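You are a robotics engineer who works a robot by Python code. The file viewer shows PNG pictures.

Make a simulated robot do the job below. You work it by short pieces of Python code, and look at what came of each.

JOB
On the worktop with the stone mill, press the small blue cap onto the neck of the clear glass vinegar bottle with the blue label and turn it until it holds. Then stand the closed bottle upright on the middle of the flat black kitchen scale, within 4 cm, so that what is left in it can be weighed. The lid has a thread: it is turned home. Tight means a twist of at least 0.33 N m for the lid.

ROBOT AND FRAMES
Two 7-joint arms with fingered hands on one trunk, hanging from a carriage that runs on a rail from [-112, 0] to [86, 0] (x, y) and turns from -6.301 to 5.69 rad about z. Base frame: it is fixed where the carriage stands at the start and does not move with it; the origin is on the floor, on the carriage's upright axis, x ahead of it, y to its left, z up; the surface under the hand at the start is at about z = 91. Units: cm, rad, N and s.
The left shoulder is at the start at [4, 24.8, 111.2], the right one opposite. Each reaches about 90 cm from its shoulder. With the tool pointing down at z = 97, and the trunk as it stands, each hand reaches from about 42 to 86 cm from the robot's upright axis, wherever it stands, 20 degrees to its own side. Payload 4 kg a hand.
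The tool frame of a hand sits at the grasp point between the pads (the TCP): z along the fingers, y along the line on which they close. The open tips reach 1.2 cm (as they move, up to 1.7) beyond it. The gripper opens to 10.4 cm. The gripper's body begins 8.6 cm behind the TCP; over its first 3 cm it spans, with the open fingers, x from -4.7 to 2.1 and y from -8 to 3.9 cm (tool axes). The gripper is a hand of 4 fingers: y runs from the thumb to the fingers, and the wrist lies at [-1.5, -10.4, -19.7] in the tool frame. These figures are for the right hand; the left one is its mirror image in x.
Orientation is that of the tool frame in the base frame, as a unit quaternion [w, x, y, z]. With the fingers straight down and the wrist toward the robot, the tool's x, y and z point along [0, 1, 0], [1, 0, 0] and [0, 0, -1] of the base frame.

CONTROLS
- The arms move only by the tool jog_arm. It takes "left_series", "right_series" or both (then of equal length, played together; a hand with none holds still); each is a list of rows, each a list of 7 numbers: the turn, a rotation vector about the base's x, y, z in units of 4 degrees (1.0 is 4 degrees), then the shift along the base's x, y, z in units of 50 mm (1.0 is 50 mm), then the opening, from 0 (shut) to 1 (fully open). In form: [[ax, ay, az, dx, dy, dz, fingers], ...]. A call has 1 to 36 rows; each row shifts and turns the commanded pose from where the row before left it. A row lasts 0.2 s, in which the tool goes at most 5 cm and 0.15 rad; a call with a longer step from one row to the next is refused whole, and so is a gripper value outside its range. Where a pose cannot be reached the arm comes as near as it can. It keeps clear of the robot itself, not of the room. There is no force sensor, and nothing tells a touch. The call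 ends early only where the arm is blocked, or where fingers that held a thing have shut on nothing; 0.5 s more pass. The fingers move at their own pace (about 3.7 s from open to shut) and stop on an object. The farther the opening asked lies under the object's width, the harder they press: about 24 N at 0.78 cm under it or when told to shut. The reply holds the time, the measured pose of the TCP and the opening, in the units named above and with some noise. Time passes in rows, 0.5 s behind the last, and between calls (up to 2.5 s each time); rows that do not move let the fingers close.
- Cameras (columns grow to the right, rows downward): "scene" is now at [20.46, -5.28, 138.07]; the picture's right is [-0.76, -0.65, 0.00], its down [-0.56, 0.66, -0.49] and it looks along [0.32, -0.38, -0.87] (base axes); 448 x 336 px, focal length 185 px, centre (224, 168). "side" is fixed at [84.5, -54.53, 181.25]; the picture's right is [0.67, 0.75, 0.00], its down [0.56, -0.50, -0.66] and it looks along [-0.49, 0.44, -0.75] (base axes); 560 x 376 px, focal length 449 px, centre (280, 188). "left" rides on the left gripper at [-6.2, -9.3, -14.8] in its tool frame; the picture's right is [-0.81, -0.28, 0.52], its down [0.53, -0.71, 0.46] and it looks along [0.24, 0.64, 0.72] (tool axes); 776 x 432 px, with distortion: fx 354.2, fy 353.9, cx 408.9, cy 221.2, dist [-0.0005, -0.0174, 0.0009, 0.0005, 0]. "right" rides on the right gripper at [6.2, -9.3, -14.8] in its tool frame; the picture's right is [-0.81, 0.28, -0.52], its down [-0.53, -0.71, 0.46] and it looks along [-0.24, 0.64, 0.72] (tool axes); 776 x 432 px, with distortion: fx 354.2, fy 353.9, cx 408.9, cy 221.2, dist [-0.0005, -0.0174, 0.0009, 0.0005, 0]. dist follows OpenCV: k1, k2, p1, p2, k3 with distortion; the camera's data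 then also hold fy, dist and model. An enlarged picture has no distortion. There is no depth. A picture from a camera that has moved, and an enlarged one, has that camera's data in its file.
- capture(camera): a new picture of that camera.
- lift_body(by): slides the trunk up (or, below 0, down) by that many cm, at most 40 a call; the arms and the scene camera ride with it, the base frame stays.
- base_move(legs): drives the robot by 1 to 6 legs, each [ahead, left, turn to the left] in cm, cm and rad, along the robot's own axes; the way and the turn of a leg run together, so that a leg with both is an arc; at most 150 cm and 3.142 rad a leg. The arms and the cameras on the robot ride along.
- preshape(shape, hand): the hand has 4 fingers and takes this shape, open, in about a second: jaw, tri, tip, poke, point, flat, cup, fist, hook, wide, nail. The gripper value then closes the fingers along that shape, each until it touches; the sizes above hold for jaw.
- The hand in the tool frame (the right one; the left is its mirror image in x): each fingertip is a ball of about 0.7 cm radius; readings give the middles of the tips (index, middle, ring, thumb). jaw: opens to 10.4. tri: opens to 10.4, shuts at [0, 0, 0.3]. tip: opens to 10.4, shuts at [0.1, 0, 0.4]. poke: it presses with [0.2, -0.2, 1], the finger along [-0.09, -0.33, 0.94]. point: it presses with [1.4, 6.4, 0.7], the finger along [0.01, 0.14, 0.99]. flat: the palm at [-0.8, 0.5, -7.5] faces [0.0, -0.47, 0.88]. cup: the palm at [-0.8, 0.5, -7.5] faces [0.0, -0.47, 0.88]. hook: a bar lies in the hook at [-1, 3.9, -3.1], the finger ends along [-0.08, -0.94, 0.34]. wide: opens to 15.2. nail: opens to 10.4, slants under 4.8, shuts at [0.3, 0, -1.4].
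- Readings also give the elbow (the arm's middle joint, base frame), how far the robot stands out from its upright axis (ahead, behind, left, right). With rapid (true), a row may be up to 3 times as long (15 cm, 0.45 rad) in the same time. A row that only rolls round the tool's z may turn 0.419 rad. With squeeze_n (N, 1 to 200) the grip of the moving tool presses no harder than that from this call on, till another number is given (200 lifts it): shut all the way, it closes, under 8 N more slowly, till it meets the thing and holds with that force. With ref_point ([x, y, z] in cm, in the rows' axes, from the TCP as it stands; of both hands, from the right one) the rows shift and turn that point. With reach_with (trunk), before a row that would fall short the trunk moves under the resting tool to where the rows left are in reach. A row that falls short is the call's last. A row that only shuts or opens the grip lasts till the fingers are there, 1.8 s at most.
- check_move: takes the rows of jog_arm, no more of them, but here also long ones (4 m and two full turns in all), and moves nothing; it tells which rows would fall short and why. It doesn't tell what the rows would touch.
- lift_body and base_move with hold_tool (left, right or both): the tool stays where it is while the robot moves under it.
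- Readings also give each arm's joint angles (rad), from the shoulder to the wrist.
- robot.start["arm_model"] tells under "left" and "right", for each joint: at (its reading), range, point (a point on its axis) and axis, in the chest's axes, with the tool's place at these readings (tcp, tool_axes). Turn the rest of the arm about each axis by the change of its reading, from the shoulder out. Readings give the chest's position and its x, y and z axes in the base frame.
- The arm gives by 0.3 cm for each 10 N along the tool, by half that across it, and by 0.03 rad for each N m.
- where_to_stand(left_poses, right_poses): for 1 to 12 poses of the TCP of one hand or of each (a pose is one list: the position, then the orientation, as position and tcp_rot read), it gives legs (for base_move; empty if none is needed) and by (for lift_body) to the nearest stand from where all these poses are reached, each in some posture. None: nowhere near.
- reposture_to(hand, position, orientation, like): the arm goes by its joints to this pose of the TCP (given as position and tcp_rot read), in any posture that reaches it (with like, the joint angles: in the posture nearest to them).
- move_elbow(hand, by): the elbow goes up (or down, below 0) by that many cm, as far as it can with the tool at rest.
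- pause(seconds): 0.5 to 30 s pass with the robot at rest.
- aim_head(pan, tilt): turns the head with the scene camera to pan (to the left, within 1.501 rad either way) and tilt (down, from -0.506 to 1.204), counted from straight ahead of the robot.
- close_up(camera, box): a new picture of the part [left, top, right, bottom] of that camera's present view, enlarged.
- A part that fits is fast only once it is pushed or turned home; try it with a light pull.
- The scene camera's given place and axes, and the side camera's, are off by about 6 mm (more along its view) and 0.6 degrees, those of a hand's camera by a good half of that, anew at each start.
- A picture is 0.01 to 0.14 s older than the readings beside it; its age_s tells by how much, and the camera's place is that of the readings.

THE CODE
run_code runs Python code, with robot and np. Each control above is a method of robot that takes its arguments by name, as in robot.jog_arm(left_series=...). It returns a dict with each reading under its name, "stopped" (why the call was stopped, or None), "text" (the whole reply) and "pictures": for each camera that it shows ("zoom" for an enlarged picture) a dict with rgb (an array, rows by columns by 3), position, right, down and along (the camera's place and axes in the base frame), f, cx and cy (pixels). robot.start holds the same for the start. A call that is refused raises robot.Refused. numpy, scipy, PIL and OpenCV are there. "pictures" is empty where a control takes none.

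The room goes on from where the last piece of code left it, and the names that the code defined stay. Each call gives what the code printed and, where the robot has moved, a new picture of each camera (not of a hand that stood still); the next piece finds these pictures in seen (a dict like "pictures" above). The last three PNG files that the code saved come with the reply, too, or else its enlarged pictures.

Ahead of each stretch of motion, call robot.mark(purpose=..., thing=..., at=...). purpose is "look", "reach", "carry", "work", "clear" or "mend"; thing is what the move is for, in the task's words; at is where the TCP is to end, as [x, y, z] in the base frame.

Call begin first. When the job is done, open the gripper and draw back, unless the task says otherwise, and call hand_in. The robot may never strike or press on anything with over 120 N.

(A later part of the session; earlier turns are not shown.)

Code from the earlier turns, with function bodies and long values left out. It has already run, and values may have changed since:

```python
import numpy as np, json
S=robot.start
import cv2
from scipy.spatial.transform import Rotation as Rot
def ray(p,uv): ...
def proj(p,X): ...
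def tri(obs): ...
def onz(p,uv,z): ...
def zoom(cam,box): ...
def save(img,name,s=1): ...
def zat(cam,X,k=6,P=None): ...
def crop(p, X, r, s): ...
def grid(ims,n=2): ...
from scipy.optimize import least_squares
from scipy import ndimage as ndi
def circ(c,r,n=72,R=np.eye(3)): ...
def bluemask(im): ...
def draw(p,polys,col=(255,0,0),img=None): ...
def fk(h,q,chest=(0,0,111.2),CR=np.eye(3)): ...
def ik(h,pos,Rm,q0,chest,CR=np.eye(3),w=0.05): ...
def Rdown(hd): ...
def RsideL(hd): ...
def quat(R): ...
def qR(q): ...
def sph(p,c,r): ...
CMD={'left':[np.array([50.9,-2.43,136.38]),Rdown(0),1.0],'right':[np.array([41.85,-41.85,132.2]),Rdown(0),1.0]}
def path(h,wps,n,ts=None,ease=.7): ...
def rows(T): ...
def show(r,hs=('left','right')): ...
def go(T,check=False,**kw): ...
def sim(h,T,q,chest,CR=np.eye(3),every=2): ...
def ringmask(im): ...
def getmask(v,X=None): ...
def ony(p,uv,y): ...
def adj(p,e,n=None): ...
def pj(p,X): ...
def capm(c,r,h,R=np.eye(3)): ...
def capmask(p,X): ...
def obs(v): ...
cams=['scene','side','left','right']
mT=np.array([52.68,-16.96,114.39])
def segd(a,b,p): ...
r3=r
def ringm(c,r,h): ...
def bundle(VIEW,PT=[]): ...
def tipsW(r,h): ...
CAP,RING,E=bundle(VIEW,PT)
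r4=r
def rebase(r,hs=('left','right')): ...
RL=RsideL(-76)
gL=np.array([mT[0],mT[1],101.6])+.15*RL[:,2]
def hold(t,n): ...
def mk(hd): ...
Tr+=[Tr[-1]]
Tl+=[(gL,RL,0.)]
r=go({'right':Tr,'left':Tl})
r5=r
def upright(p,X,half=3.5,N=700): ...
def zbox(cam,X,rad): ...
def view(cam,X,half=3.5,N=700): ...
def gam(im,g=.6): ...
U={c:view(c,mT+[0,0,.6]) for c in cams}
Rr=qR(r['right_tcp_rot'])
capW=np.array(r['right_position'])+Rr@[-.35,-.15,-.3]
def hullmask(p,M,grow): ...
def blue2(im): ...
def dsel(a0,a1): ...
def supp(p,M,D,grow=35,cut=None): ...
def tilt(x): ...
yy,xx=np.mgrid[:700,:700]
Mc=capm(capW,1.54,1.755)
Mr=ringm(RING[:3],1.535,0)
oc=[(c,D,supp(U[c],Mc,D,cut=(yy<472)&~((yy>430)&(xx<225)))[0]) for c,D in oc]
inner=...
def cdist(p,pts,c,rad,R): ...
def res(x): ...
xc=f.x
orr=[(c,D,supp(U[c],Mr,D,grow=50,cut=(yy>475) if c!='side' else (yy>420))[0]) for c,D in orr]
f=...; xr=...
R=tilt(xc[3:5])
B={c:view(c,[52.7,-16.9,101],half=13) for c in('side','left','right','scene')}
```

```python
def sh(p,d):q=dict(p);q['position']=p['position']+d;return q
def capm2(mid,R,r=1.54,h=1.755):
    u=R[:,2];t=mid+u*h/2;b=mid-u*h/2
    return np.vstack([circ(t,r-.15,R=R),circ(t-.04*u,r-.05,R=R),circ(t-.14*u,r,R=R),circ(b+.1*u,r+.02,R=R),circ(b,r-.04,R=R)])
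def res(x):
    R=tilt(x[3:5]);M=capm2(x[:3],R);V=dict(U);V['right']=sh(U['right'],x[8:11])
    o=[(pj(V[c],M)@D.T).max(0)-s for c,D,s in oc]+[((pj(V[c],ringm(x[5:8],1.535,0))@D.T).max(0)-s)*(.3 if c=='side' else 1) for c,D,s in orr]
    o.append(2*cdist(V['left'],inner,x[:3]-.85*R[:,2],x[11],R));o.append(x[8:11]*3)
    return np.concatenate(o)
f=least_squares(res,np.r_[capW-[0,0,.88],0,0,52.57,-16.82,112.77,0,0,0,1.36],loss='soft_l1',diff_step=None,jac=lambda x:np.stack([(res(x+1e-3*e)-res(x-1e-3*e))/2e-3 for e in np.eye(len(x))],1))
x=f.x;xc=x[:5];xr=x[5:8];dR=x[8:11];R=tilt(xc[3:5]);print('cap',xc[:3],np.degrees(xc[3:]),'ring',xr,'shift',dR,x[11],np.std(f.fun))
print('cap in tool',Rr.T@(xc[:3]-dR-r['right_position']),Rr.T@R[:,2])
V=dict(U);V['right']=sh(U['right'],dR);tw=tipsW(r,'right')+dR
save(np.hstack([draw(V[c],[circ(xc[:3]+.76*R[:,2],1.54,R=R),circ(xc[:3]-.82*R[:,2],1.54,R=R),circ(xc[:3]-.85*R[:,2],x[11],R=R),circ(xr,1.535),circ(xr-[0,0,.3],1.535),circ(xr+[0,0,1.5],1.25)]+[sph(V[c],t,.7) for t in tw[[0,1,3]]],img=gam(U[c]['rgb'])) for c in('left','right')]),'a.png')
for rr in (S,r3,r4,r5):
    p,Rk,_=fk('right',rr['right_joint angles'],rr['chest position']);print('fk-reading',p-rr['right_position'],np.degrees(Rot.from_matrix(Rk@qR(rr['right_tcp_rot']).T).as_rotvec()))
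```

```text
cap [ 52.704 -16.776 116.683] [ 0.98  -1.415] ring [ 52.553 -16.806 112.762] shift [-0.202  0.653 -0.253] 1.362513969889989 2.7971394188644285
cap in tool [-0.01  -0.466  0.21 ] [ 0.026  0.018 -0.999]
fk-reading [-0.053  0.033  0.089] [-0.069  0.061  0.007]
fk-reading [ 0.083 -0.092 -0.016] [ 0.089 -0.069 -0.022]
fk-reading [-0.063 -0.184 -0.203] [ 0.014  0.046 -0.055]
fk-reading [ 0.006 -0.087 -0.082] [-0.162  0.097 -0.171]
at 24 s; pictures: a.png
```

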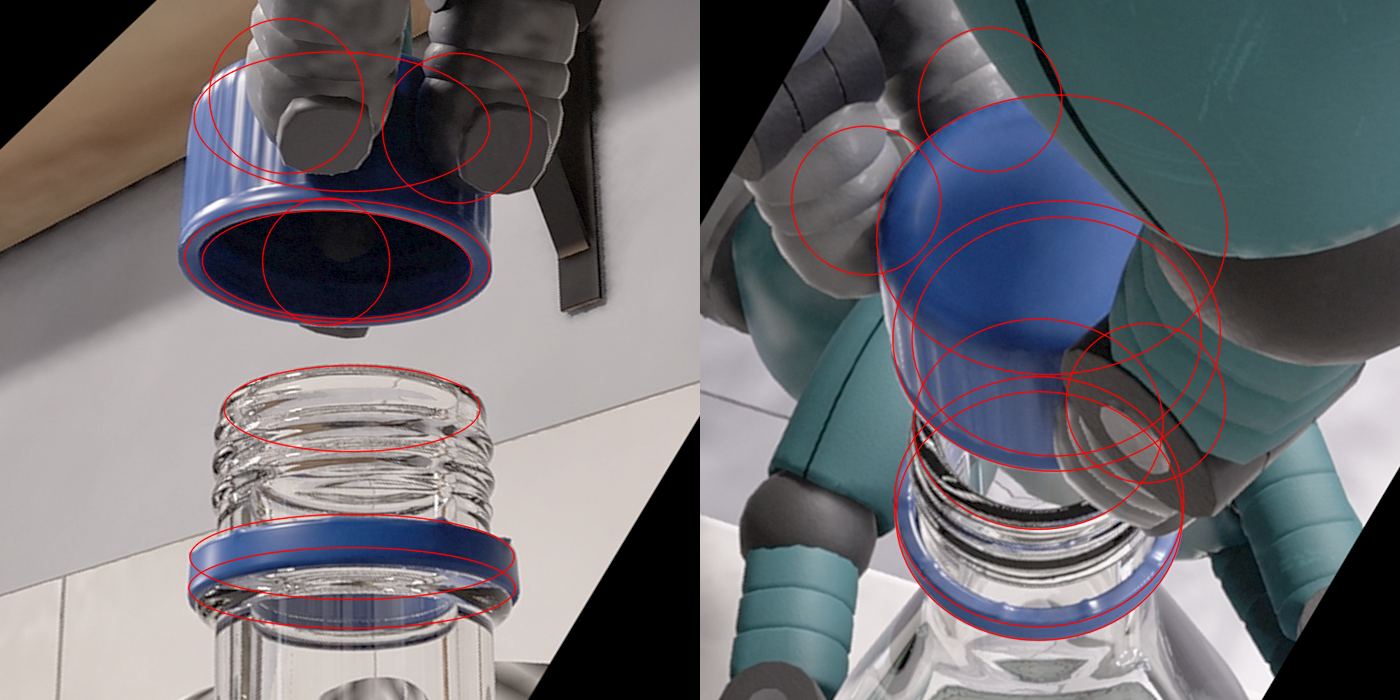

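```python
rebase(r,['right'])
cT=Rr.T@(xc[:3]-r['right_position'])     # cap middle in the tool frame as read
R145=Rot.from_rotvec(-xc[3]*1.15*np.array([1,0,0])-xc[4]*1.15*np.array([0,1,0])).as_matrix()@Rr
goal=np.array([xr[0],xr[1],114.33+.25+.877])-R145@cT;print(cT,goal)
robot.mark(purpose='carry',thing='small blue cap',at=[float(v) for v in goal])
r=go({'right':path('right',[(goal,R145,0)],3)})
def njac(res):return lambda x:np.stack([(res(x+1e-3*e)-res(x-1e-3*e))/2e-3 for e in np.eye(len(x))],1)
U={c:view(c,mT+[0,0,.6]) for c in('left','right')}
Rr=qR(r['right_tcp_rot']);cm=np.array(r['right_position'])+Rr@cT
V=dict(U);V['right']=sh(U['right'],dR)
save(np.vstack([np.hstack([gam(U[c]['rgb']) for c in U]),np.hstack([draw(V[c],[circ(cm+[0,0,.76],1.54),circ(cm-[0,0,.82],1.54),circ(xr,1.535),circ(xr-[0,0,.3],1.535),circ(xr+[0,0,1.5],1.25)],img=gam(U[c]['rgb'])) for c in U])]),'a.png');print(cm)
```

```text
[-0.428  0.073  0.468] [ 52.383 -17.191 115.937]
t 25.0 stopped None chest [8.16, -0.01, 134.1]
left [52.71, -16.92, 101.76] err [-0.01  0.13  0.16] rot err deg [-0.07 -0.36  0.25] w 5.45 elbow [13.05, 25.3, 101.3]
   q [-0.031, 0.073, -0.803, 1.691, -1.218, -0.136, 2.812] tips [[-0.56, 3.6, 0.39], [1.02, 3.66, 0.43], [2.86, 3.77, 0.0], [0.04, -3.69, 0.23]]
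right [52.35, -17.23, 116.06] err [-0.03 -0.04  0.12] rot err deg [-0.28 -0.16  0.01] w 1.87 elbow [37.03, -45.52, 129.22]
   q [1.333, 0.775, -1.222, 1.658, 2.094, -1.822, -1.524] tips [[0.77, 1.4, 0.36], [-0.92, 1.92, 0.42], [-2.52, -0.44, -6.59], [-0.19, -2.07, 0.2]]
[ 52.522 -16.847 115.579]
at 25 s; pictures: scene, right, side, a.png
```

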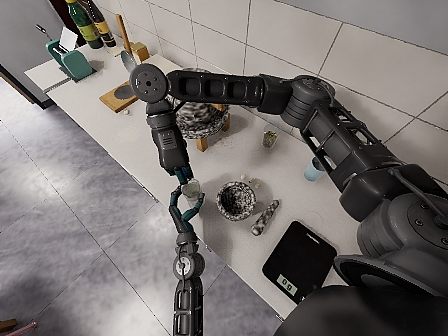

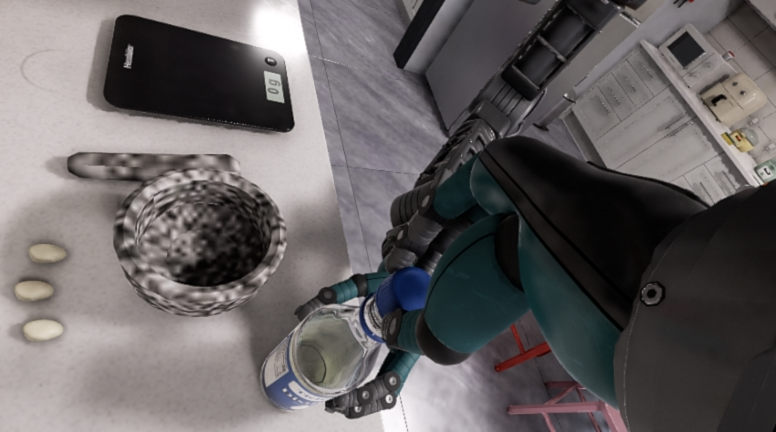

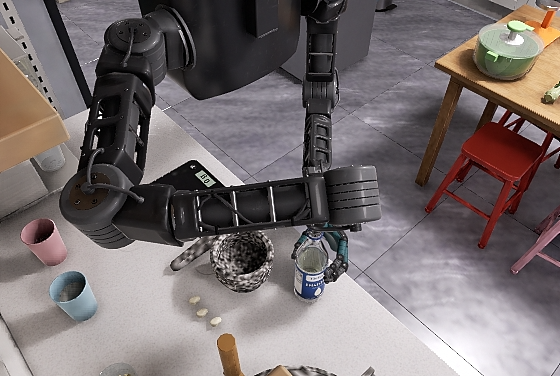

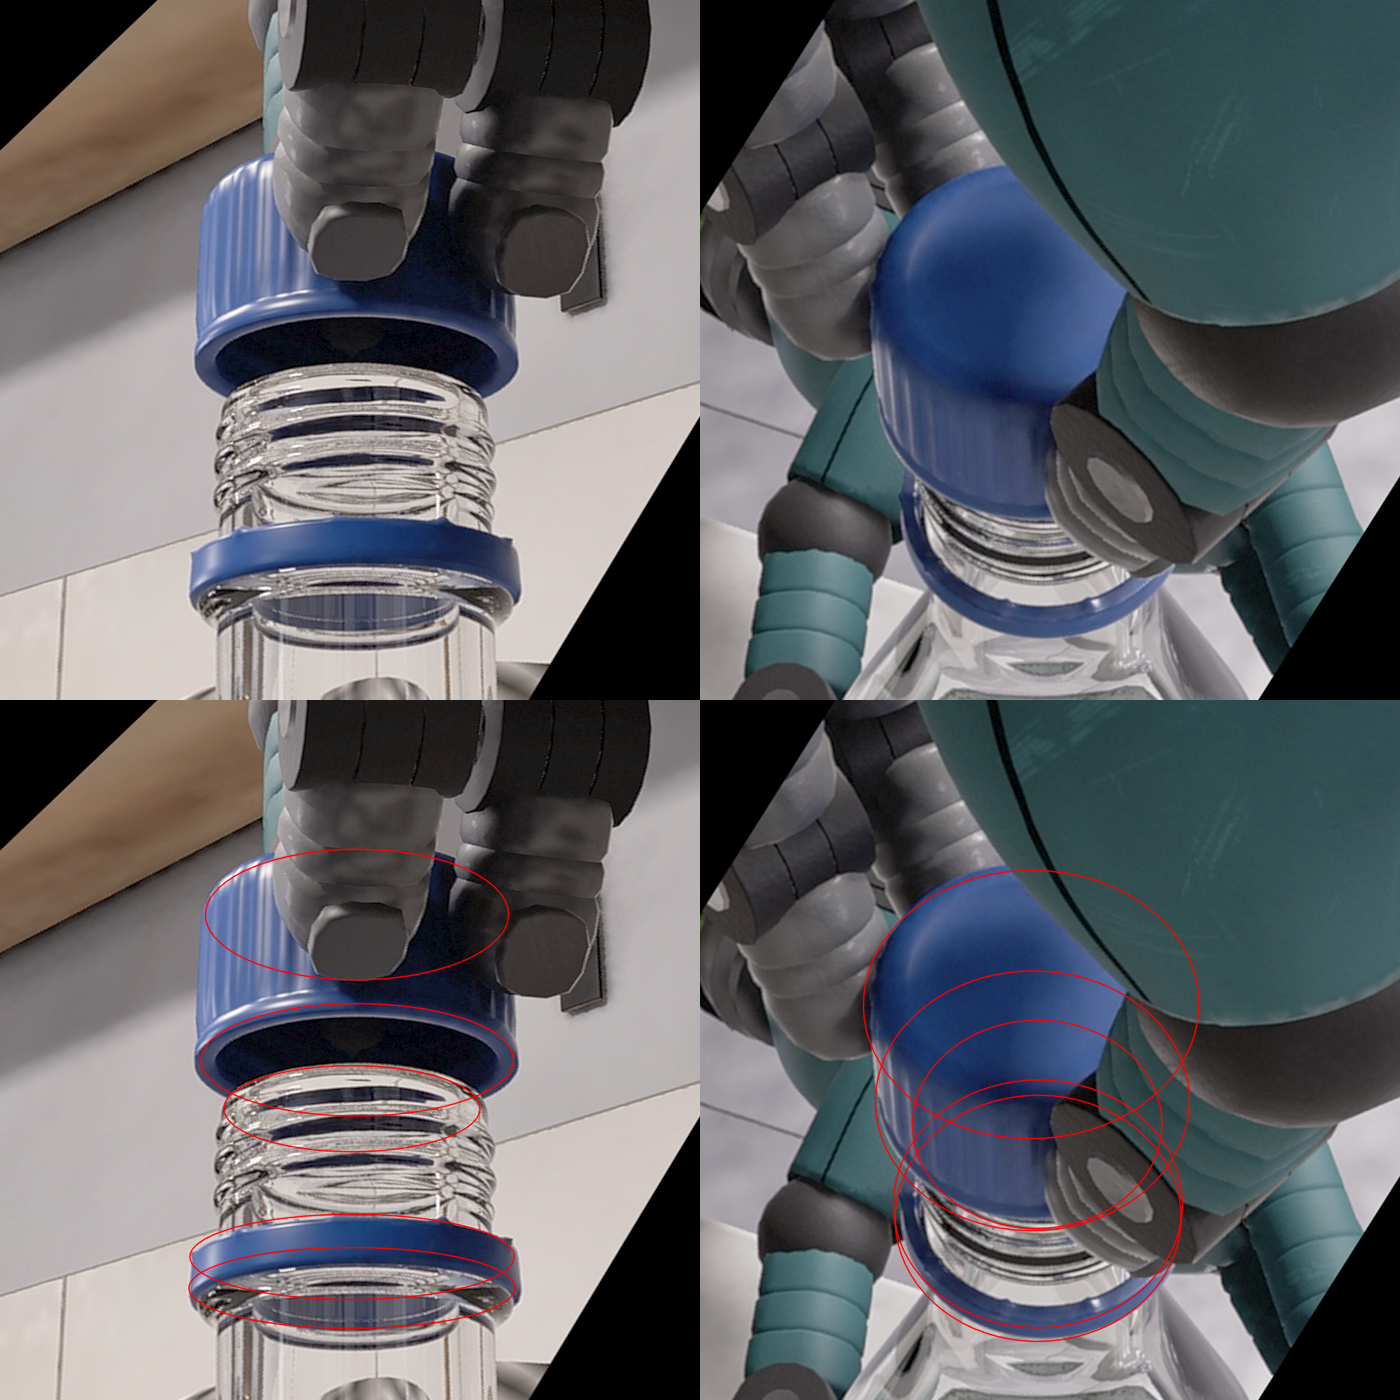

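```python
def look(r,ref=None):
    global U
    U={c:view(c,mT+[0,0,-.3],half=3) for c in('left','right')}
    Rr=qR(r['right_tcp_rot']);cm=np.array(r['right_position'])+Rr@cT;print('cap mid by reading',cm)
    save(np.hstack([draw(U['left'],[circ([xr[0],xr[1],cm[2]-.82],1.56),circ(xr,1.535)],img=gam(U['left']['rgb'])),gam(U['right']['rgb'])]),'a.png')
goal=CMD['right'][0]+[0,.02,-1.8]
robot.mark(purpose='work',thing='small blue cap',at=[float(v) for v in goal])
r=go({'right':path('right',[(goal,R145,0)],6)});look(r)
```

```text
t 26.4 stopped None chest [8.33, -0.04, 134.03]
left [52.83, -16.9, 101.75] err [0.11 0.15 0.15] rot err deg [-0.07 -0.36  0.25] w 5.44 elbow [13.05, 25.3, 101.3]
   q [-0.033, 0.073, -0.803, 1.691, -1.218, -0.134, 2.813] tips [[-0.56, 3.6, 0.39], [1.02, 3.66, 0.43], [2.86, 3.77, 0.0], [0.04, -3.69, 0.23]]
right [52.54, -17.11, 115.24] err [0.16 0.06 1.1 ] rot err deg [-0.27 -0.68 -0.04] w 2.06 elbow [37.16, -45.29, 128.52]
   q [1.319, 0.771, -1.222, 1.66, 2.072, -1.808, -1.532] tips [[0.94, 1.56, 0.4], [-0.9, 1.9, 0.46], [-2.52, -0.44, -6.59], [-0.16, -1.82, 0.17]]
cap mid by reading [ 52.716 -16.727 114.761]
at 26 s; pictures: scene, right, side, a.png
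```

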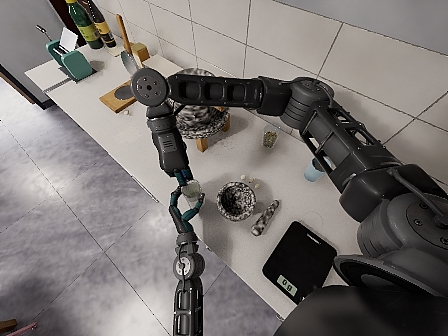

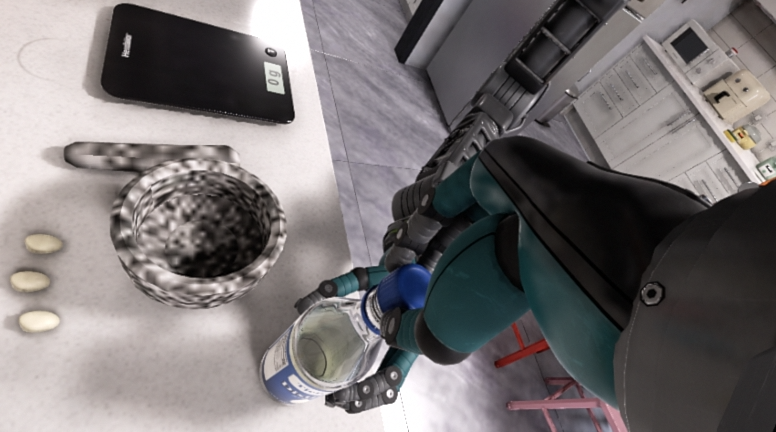

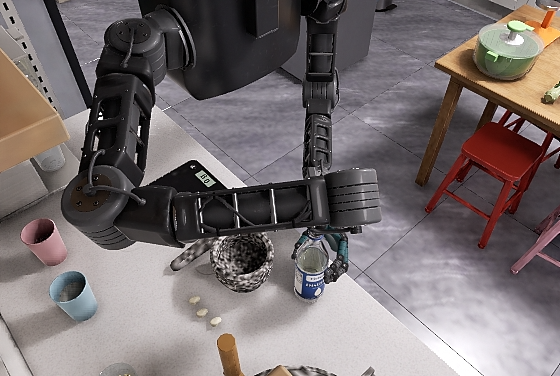

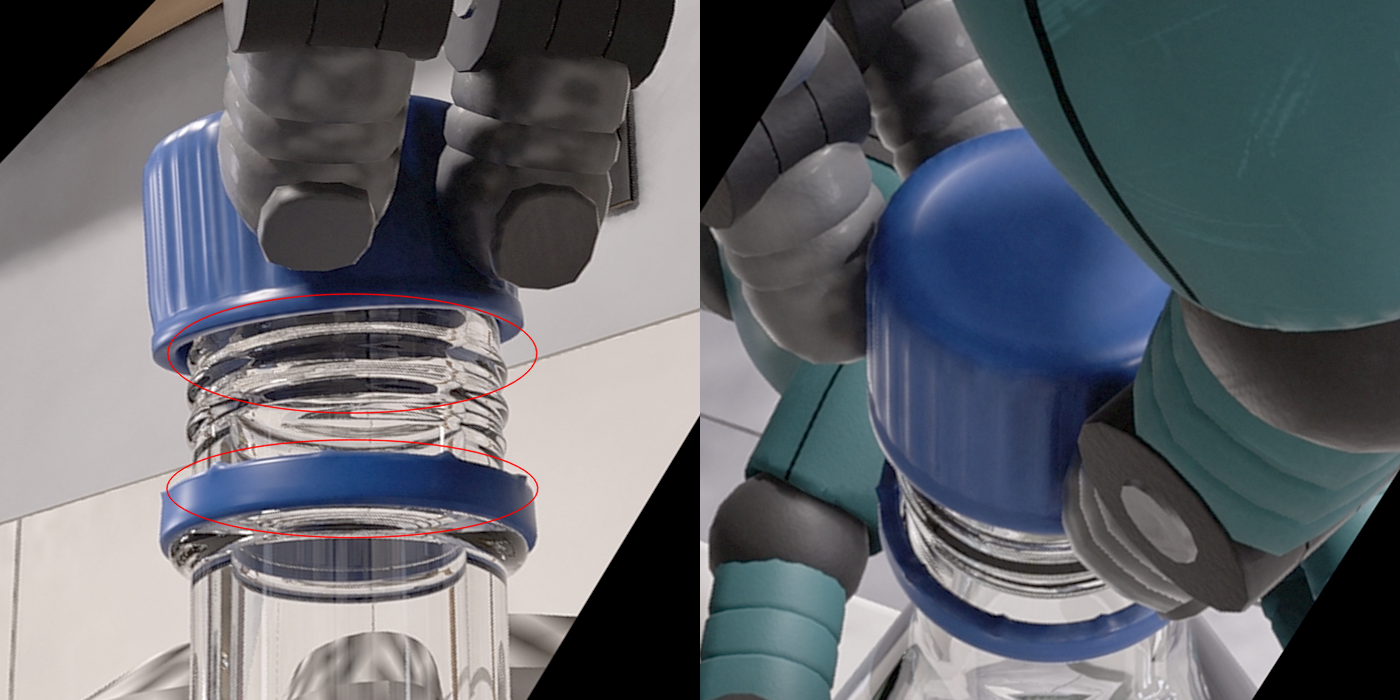

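```python
r6=r
def fitcap(U,ptsL,ptsR,ringL,ringR,x0):
    def sd(p,M,pts):
        H=cv2.convexHull(pj(p,M).astype(np.float32));return np.array([cv2.pointPolygonTest(H,(float(a),float(b)),True) for a,b in pts])
    def res(x):
        R=tilt(x[3:5]);M=capm2(x[:3],R);V=dict(U);V['right']=sh(U['right'],x[8:11]);Mr=ringm(x[5:8],1.535,0)
        return np.concatenate([sd(V['left'],M,ptsL[0]),cdist(V['left'],ptsL[1],x[:3]-.85*R[:,2],1.36,R),sd(V['right'],M,ptsR),sd(V['left'],Mr,ringL),sd(V['right'],Mr,ringR),(x[8:11]-dR)*8,(x[5:8]-xr)*15])
    f=least_squares(res,x0,jac=njac(res),loss='soft_l1');x=f.x
    R=tilt(x[3:5]);print('cap bottom centre - ring',x[:3]-.877*R[:,2]-x[5:8],'axis',R[:,2],'tilt',np.degrees(x[3:5]),'ring',x[5:8],'shift',x[8:11],np.std(f.fun))
    V=dict(U);V['right']=sh(U['right'],x[8:11])
    save(np.hstack([draw(V[c],[circ(x[:3]+.76*R[:,2],1.54,R=R),circ(x[:3]-.8*R[:,2],1.56,R=R),circ(x[:3]-.85*R[:,2],1.36,R=R),circ(x[5:8],1.535),circ(x[5:8]-[0,0,.3],1.535)],img=gam(U[c]['rgb'])) for c in('left','right')]),'a.png')
    return x
ptsL=([(143,190),(147,260),(151,320),(152,350),(149,157),(170,134),(215,113),(425,97),(520,325),(518,295),(163,367)],[(183,346),(230,325),(290,311),(350,305),(420,306),(480,317)])
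ptsR=[(167,290),(168,350),(168,420),(182,212),(215,168),(270,138),(320,128),(195,472),(250,513),(310,532),(355,533)]
ringL=[(161,510),(161,540),(533,505),(534,535),(250,457),(350,452),(420,455),(490,469)]
ringR=[(177,520),(190,575),(230,628),(280,654),(335,662),(400,650),(440,627)]
x6=fitcap(U,ptsL,ptsR,ringL,ringR,np.r_[52.7,-16.7,115,0,0,xr,dR]);print('left view right',U['left']['right'],'along',U['left']['along'])
save(np.hstack([gam(view('left',mT+[0,0,-.2],half=2,N=900)['rgb'],.5),gam(view('side',mT+[0,0,-.2],half=3,N=900)['rgb'])]),'b.png')
```

```text
cap bottom centre - ring [-0.013  0.124  1.314] axis [-0.018  0.134  0.991] tilt [-7.715 -1.028] ring [ 52.554 -16.747 112.669] shift [-0.326  0.747 -0.113] 2.231773166817487
left view right [-0.695 -0.719  0.   ] along [ 0.68  -0.657  0.325]
at 26 s; pictures: a.png, b.png
```

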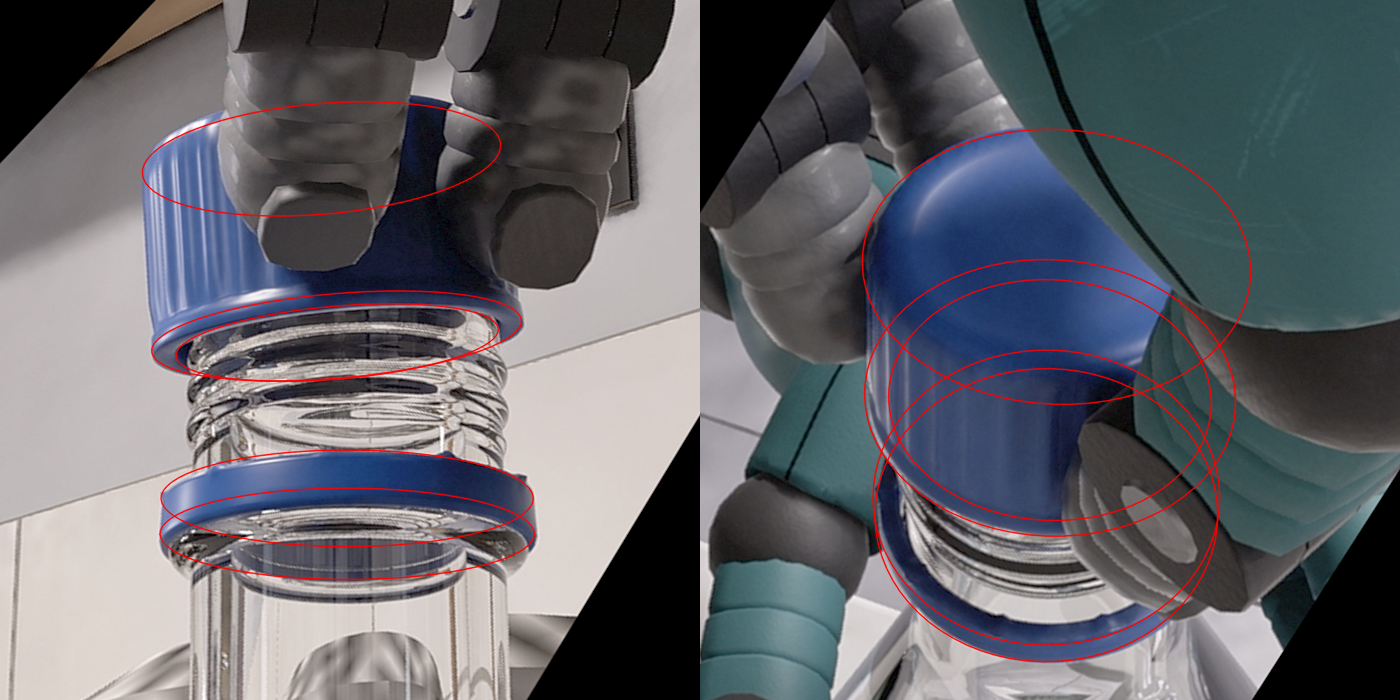

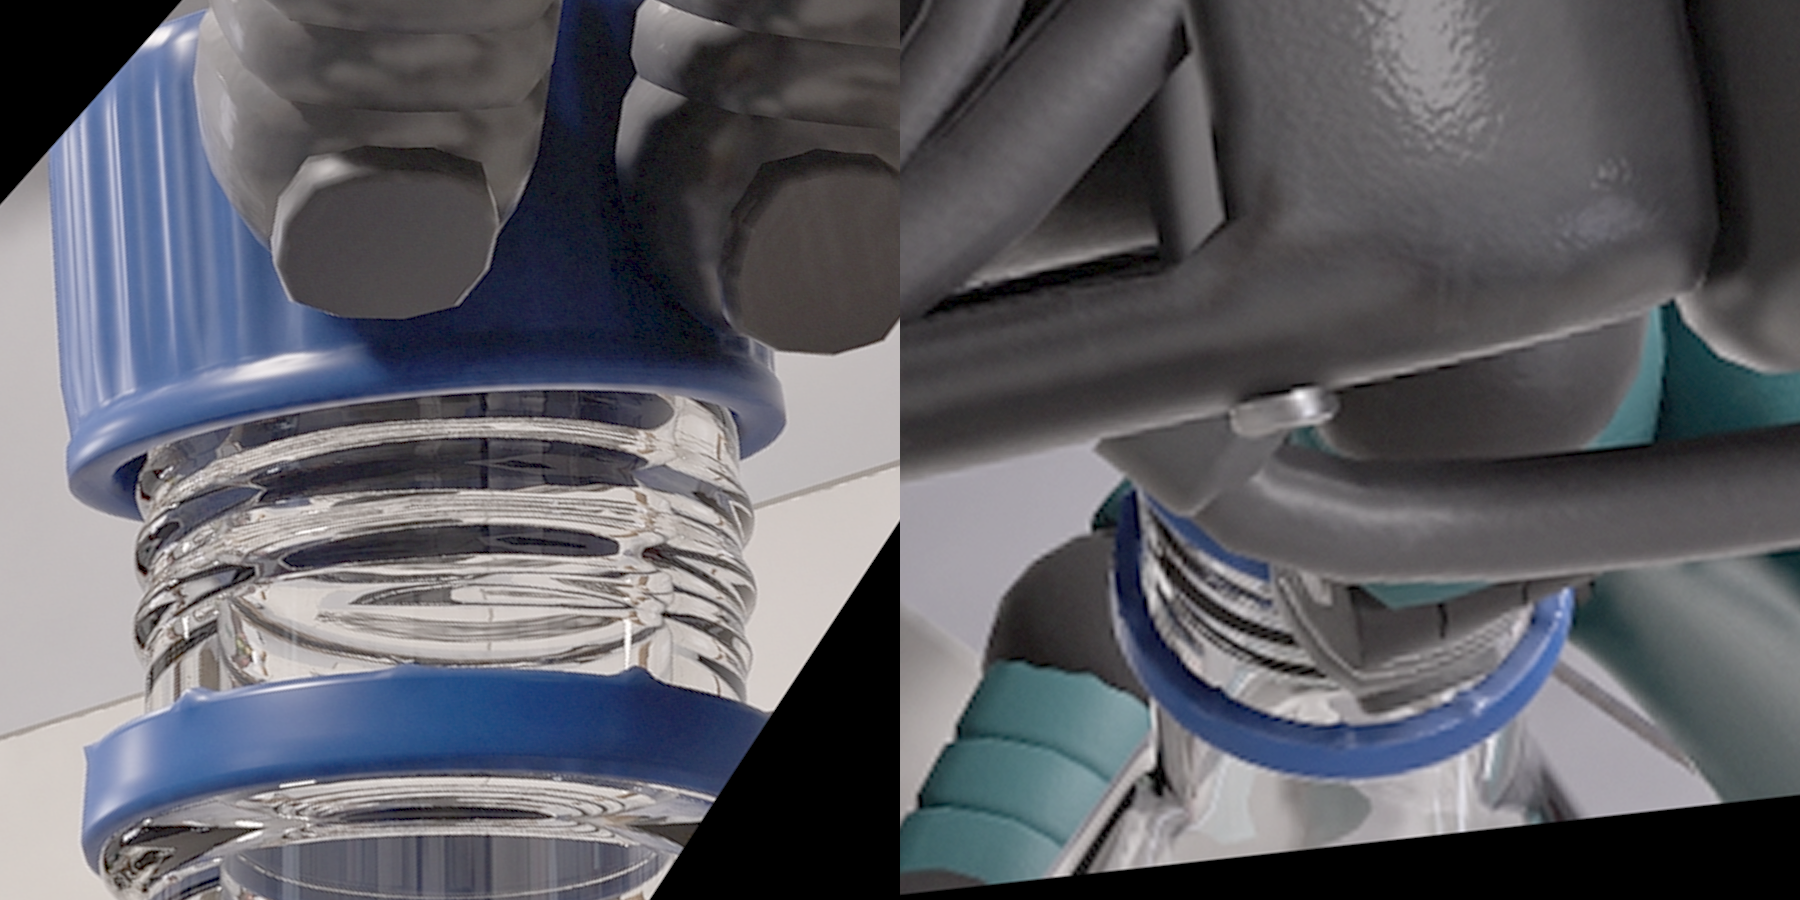

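```python
p=CMD['right'][0]+[0,-.14,1.15];piv=np.array([xr[0],xr[1],114.1]);dRot=Rot.from_rotvec(np.radians([4,.5,0])).as_matrix()
goal=piv+dRot@(p-piv);R2=dRot@R145
robot.mark(purpose='mend',thing='small blue cap',at=[float(v) for v in goal])
r=go({'right':path('right',[(CMD['right'][0]+[0,0,.9],R145,0),(goal,R2,0)],4,ts=[.45,1])});look(r)
save(np.hstack([gam(U[c]['rgb']) for c in U]),'a.png')
```

```text
t 27.7 stopped None chest [8.16, 0.02, 134.19]
left [52.77, -16.89, 101.62] err [0.05 0.16 0.02] rot err deg [ 0.08 -0.16  0.3 ] w 5.35 elbow [13.31, 25.17, 101.65]
   q [-0.03, 0.075, -0.806, 1.693, -1.213, -0.14, 2.812] tips [[-0.56, 3.6, 0.39], [1.02, 3.66, 0.43], [2.74, 3.75, 0.06], [0.04, -3.69, 0.23]]
right [52.4, -17.31, 115.55] err [0.01 0.08 0.3 ] rot err deg [-0.13 -0.19  0.09] w 2.0 elbow [36.52, -45.81, 128.29]
   q [1.295, 0.792, -1.19, 1.651, 2.114, -1.801, -1.576] tips [[0.94, 1.56, 0.4], [-0.9, 1.9, 0.46], [-2.52, -0.44, -6.59], [-0.16, -1.82, 0.17]]
cap mid by reading [ 52.567 -16.893 115.097]
at 28 s; pictures: scene, right, side, a.png
```

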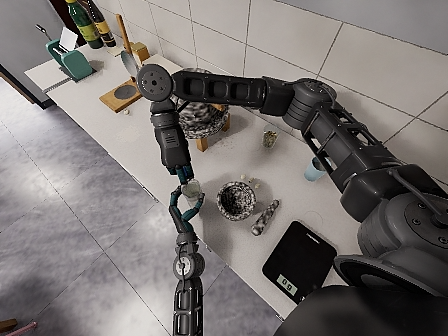

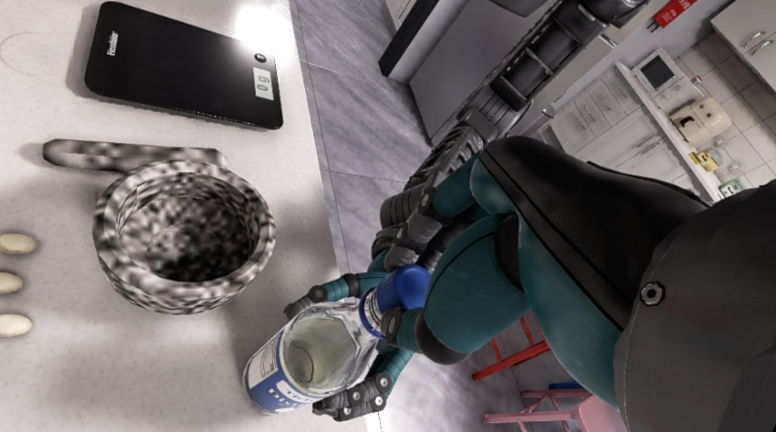

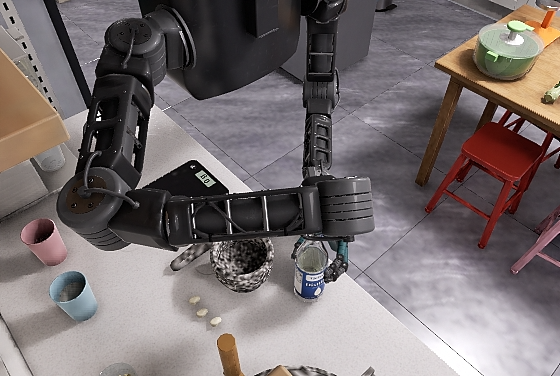

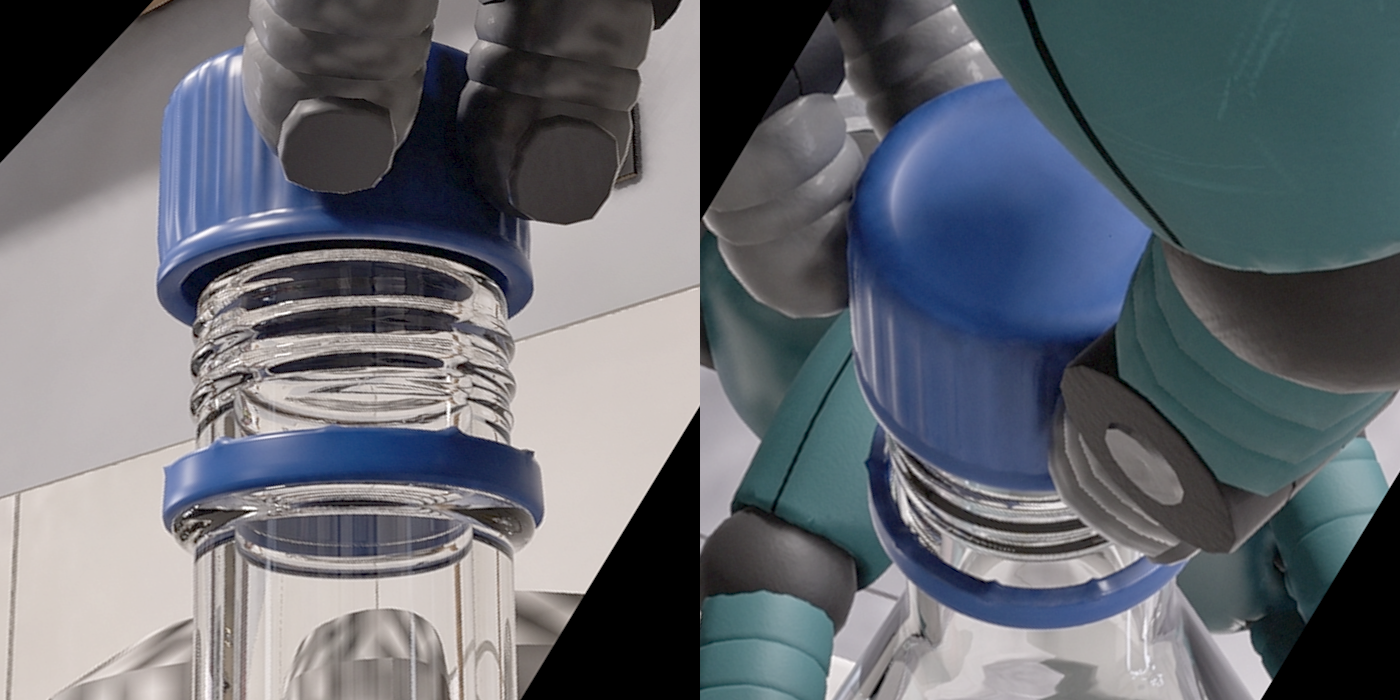

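```python
r7=r
def refine(p,pts,cen,w=6):
    im=cv2.GaussianBlur(gam(p['rgb'],.8),(0,0),1.0).astype(float);out=[]
    gx=np.stack([ndi.sobel(im[...,k],1) for k in range(3)],-1);gy=np.stack([ndi.sobel(im[...,k],0) for k in range(3)],-1);G=np.sqrt((gx**2+gy**2).sum(-1))
    for a in np.array(pts,float):
        n=a-cen;n/=np.linalg.norm(n);t=np.arange(-w,w+.01,.25);P=a+t[:,None]*n
        g=ndi.map_coordinates(G,[P[:,1]-.5,P[:,0]-.5],order=1);out.append(P[np.argmax(g)])
    return np.array(out)
ptsL=(refine(U['left'],[(162,130),(160,190),(159,245),(157,285),(171,95),(195,68),(232,50),(445,43),(533,285),(531,245),(168,309),(182,321),(523,308)],(345,190),4),refine(U['left'],[(181,285),(200,265),(230,253),(290,242),(350,240),(420,246),(480,261),(505,280)],(345,286),4))
ptsR=refine(U['right'],[(148,250),(151,330),(154,370),(165,170),(200,120),(250,90),(300,79),(178,423),(230,467),(290,488),(335,491)],(330,280),4)
ringL=refine(U['left'],[(164,485),(164,515),(542,485),(543,512),(260,432),(350,426),(420,429),(495,442),(190,453)],(353,495),4)
ringR=refine(U['right'],[(167,490),(180,542),(220,594),(270,620),(325,628),(390,619),(440,593),(470,568)],(340,470),5)
x7=fitcap(U,ptsL,ptsR,ringL,ringR,np.r_[52.6,-16.7,115.2,0,0,xr,dR])
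```

```text
cap bottom centre - ring [-0.029  0.13   1.493] axis [0.005 0.004 1.   ] tilt [-0.237  0.311] ring [ 52.236 -16.516 112.778] shift [-0.466  0.736 -0.103] 2.844258003983811
at 28 s; pictures: a.png
```

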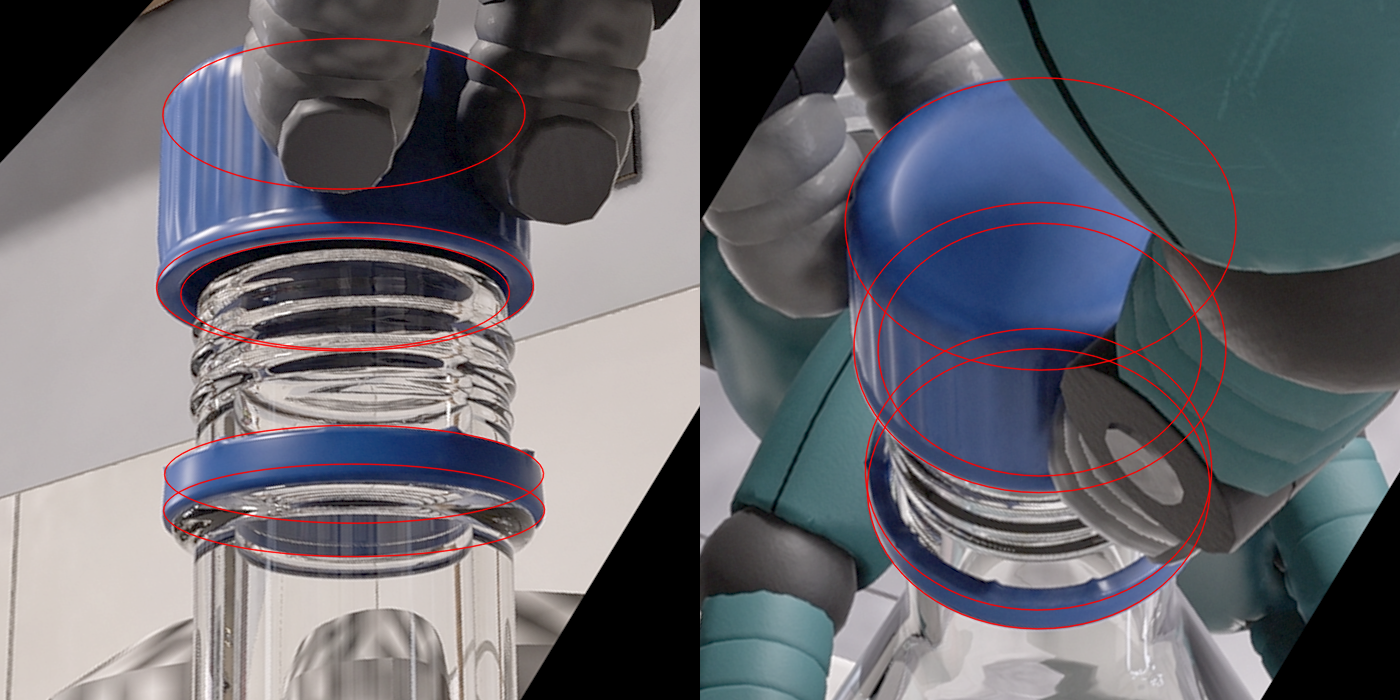

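```python
goal=CMD['right'][0]+[.02,-.07,.3]
r=go({'right':path('right',[(goal,R2,0)],2)});look(r)
def autofit(x0,it=2,lsel=None):
    x=np.array(x0,float)
    for k in range(it):
        R=tilt(x[3:5]);V=dict(U);V['right']=sh(U['right'],x[8:11]);w=9 if k==0 else 4
        def sil(c,M,angs):
            P=pj(V[c],M);cen=P.mean(0);H=cv2.convexHull(P.astype(np.float32))[:,0];a=np.arctan2(*(H-cen).T[::-1]);out=[]
            for t in np.radians(angs):
                n=np.array([np.cos(t),np.sin(t)]);lo,hi=0,400
                for _ in range(14):
                    m=(lo+hi)/2
                    if cv2.pointPolygonTest(H,tuple(float(v) for v in cen+m*n),False)>0:lo=m
                    else:hi=m
                out.append(cen+lo*n)
            return refine(U[c],out,cen,w)
        M=capm2(x[:3],R);Mr=ringm(x[5:8],1.535,0)
        x=fitcap(U,(sil('left',M,[20,26,32,146,152,160,170,180,190,200,210,220,228]),sil('left',circ(x[:3]-.85*R[:,2],1.36,R=R),[180,187,195,210,240,270,300,330,345,353])),sil('right',M,list(range(92,258,12))),sil('left',Mr,[176,182,196,215,235,270,290,330,340,358,4]),sil('right',Mr,[45,60,75,90,105,120,135,150,165]),x)
    return x
def track(Ua,Ub,c,box):
    a=Ua[c]['rgb'][box[1]:box[3],box[0]:box[2]];m=cv2.matchTemplate(Ub[c]['rgb'],a,cv2.TM_CCOEFF_NORMED);_,v,_,l=cv2.minMaxLoc(m);return np.array(l)-box[:2],v
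save(np.hstack([gam(U[c]['rgb']) for c in U]),'a.png')
```

```text
t 28.3 stopped None chest [8.13, 0.01, 134.19]
left [52.76, -16.91, 101.61] err [0.04 0.14 0.01] rot err deg [-0.09 -0.24  0.36] w 5.35 elbow [13.31, 25.17, 101.65]
   q [-0.028, 0.075, -0.806, 1.691, -1.211, -0.141, 2.812] tips [[-0.56, 3.6, 0.39], [1.02, 3.66, 0.43], [2.74, 3.75, 0.06], [0.04, -3.69, 0.23]]
right [52.46, -17.35, 115.63] err [0.05 0.11 0.08] rot err deg [-0.13 -0.19  0.19] w 2.0 elbow [36.52, -45.81, 128.29]
   q [1.295, 0.794, -1.19, 1.648, 2.115, -1.805, -1.578] tips [[0.94, 1.56, 0.4], [-0.9, 1.9, 0.46], [-2.52, -0.44, -6.59], [-0.16, -1.82, 0.17]]
cap mid by reading [ 52.626 -16.933 115.177]
at 28 s; pictures: scene, side, a.png
```

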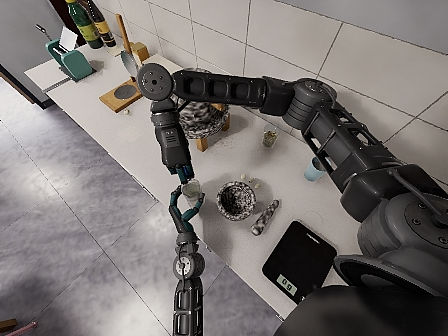

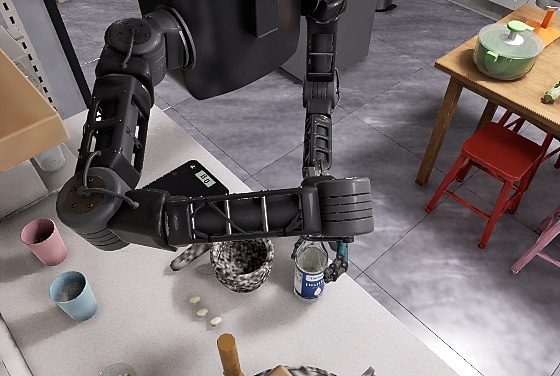

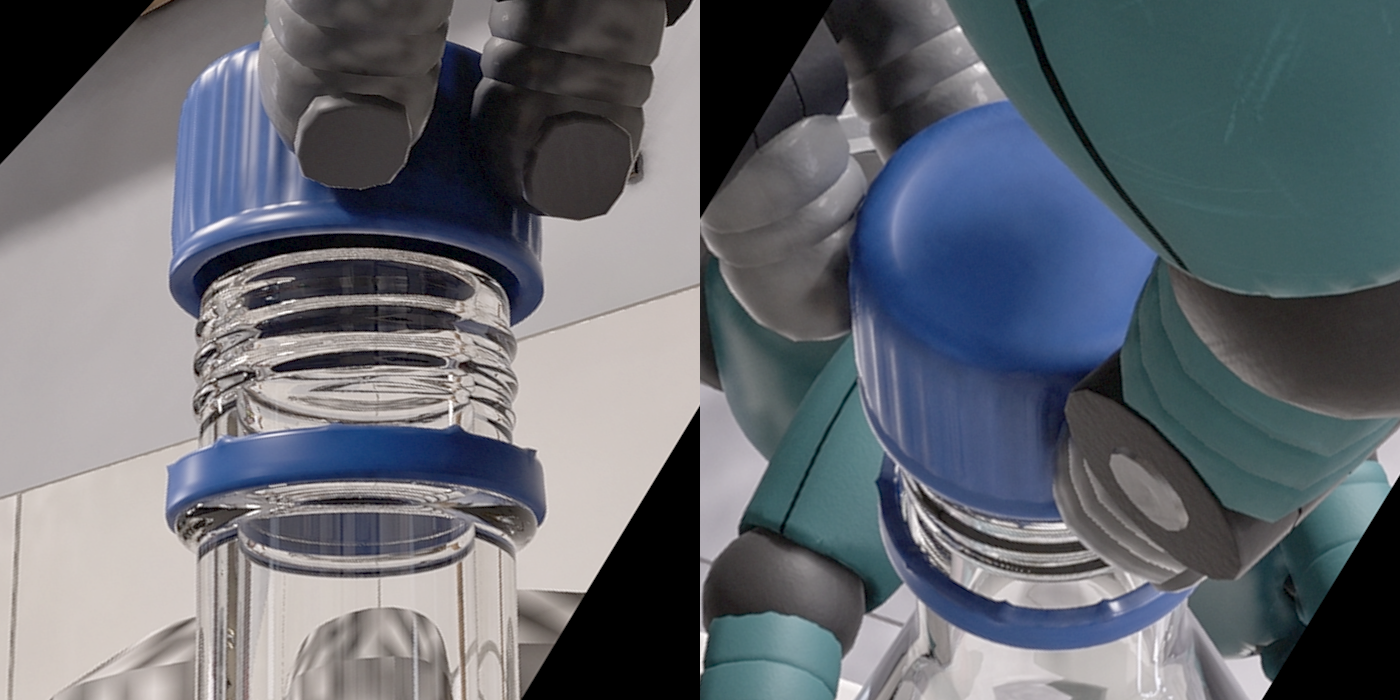

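```python
ptsL=(refine(U['left'],[(177,130),(174,190),(171,245),(168,279),(187,93),(211,66),(248,47),(460,44),(544,285),(543,245),(180,305),(193,316),(535,306)],(356,190),4),refine(U['left'],[(192,279),(211,259),(241,246),(301,235),(361,233),(431,240),(491,257),(518,279)],(356,281),4))
ptsR=refine(U['right'],[(150,270),(156,350),(161,394),(167,190),(202,143),(252,113),(303,102),(186,447),(238,492),(298,515),(343,519)],(335,303),5)
ringL=refine(U['left'],[(167,485),(167,515),(545,485),(546,512),(263,432),(353,426),(423,429),(498,442),(193,453)],(356,495),4)
ringR=refine(U['right'],[(180,511),(193,563),(233,615),(283,641),(338,649),(403,640),(453,614),(483,589)],(353,491),5)
x8=fitcap(U,ptsL,ptsR,ringL,ringR,x7)
```

```text
cap bottom centre - ring [-0.021  0.017  1.527] axis [ 0.003 -0.035  0.999] tilt [2.017 0.169] ring [ 52.226 -16.53  112.792] shift [-0.67   0.933 -0.186] 2.170683603477099
at 28 s; pictures: a.png
```

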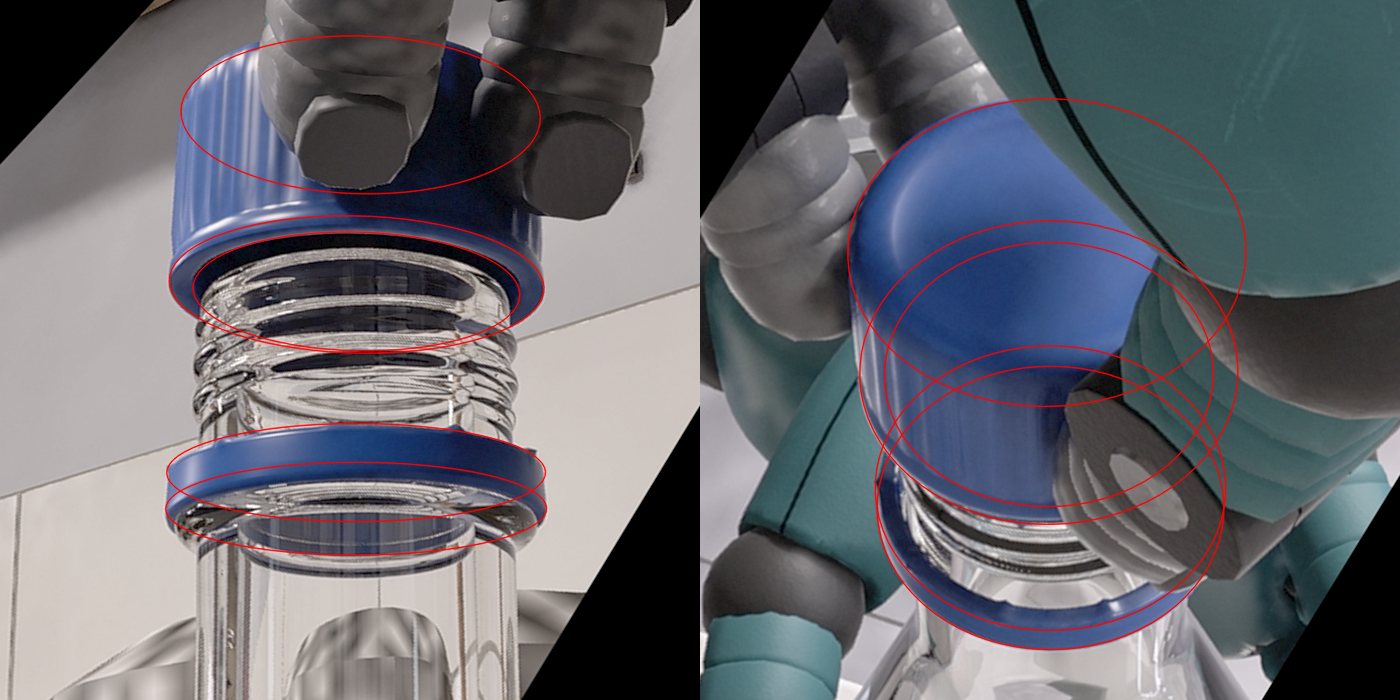

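```python
p=CMD['right'][0];piv=np.array([xr[0],xr[1],114.3]);dRot=Rot.from_rotvec(np.radians([-1.2,0,0])).as_matrix()
goal=piv+dRot@(p-piv)+[.01,-.04,-.85];R3=dRot@R2
robot.mark(purpose='work',thing='small blue cap',at=[float(v) for v in goal])
r=go({'right':path('right',[(goal,R3,0)],4)});look(r)
```

```text
t 29.6 stopped None chest [8.13, 0.01, 134.2]
left [52.76, -16.92, 101.62] err [0.04 0.13 0.02] rot err deg [-0.14 -0.31  0.19] w 5.36 elbow [13.08, 25.06, 101.68]
   q [-0.03, 0.075, -0.805, 1.691, -1.215, -0.138, 2.812] tips [[-0.56, 3.6, 0.39], [1.02, 3.66, 0.43], [2.74, 3.75, 0.06], [0.04, -3.69, 0.23]]
right [52.52, -17.42, 114.84] err [0.1  0.06 0.13] rot err deg [-0.37  0.1   0.07] w 1.99 elbow [36.57, -45.64, 128.41]
   q [1.29, 0.785, -1.203, 1.644, 2.094, -1.806, -1.573] tips [[0.94, 1.56, 0.4], [-0.9, 1.9, 0.46], [-2.52, -0.44, -6.59], [-0.16, -1.82, 0.17]]
cap mid by reading [ 52.685 -17.015 114.375]
at 30 s; pictures: scene, right, side, a.png
```

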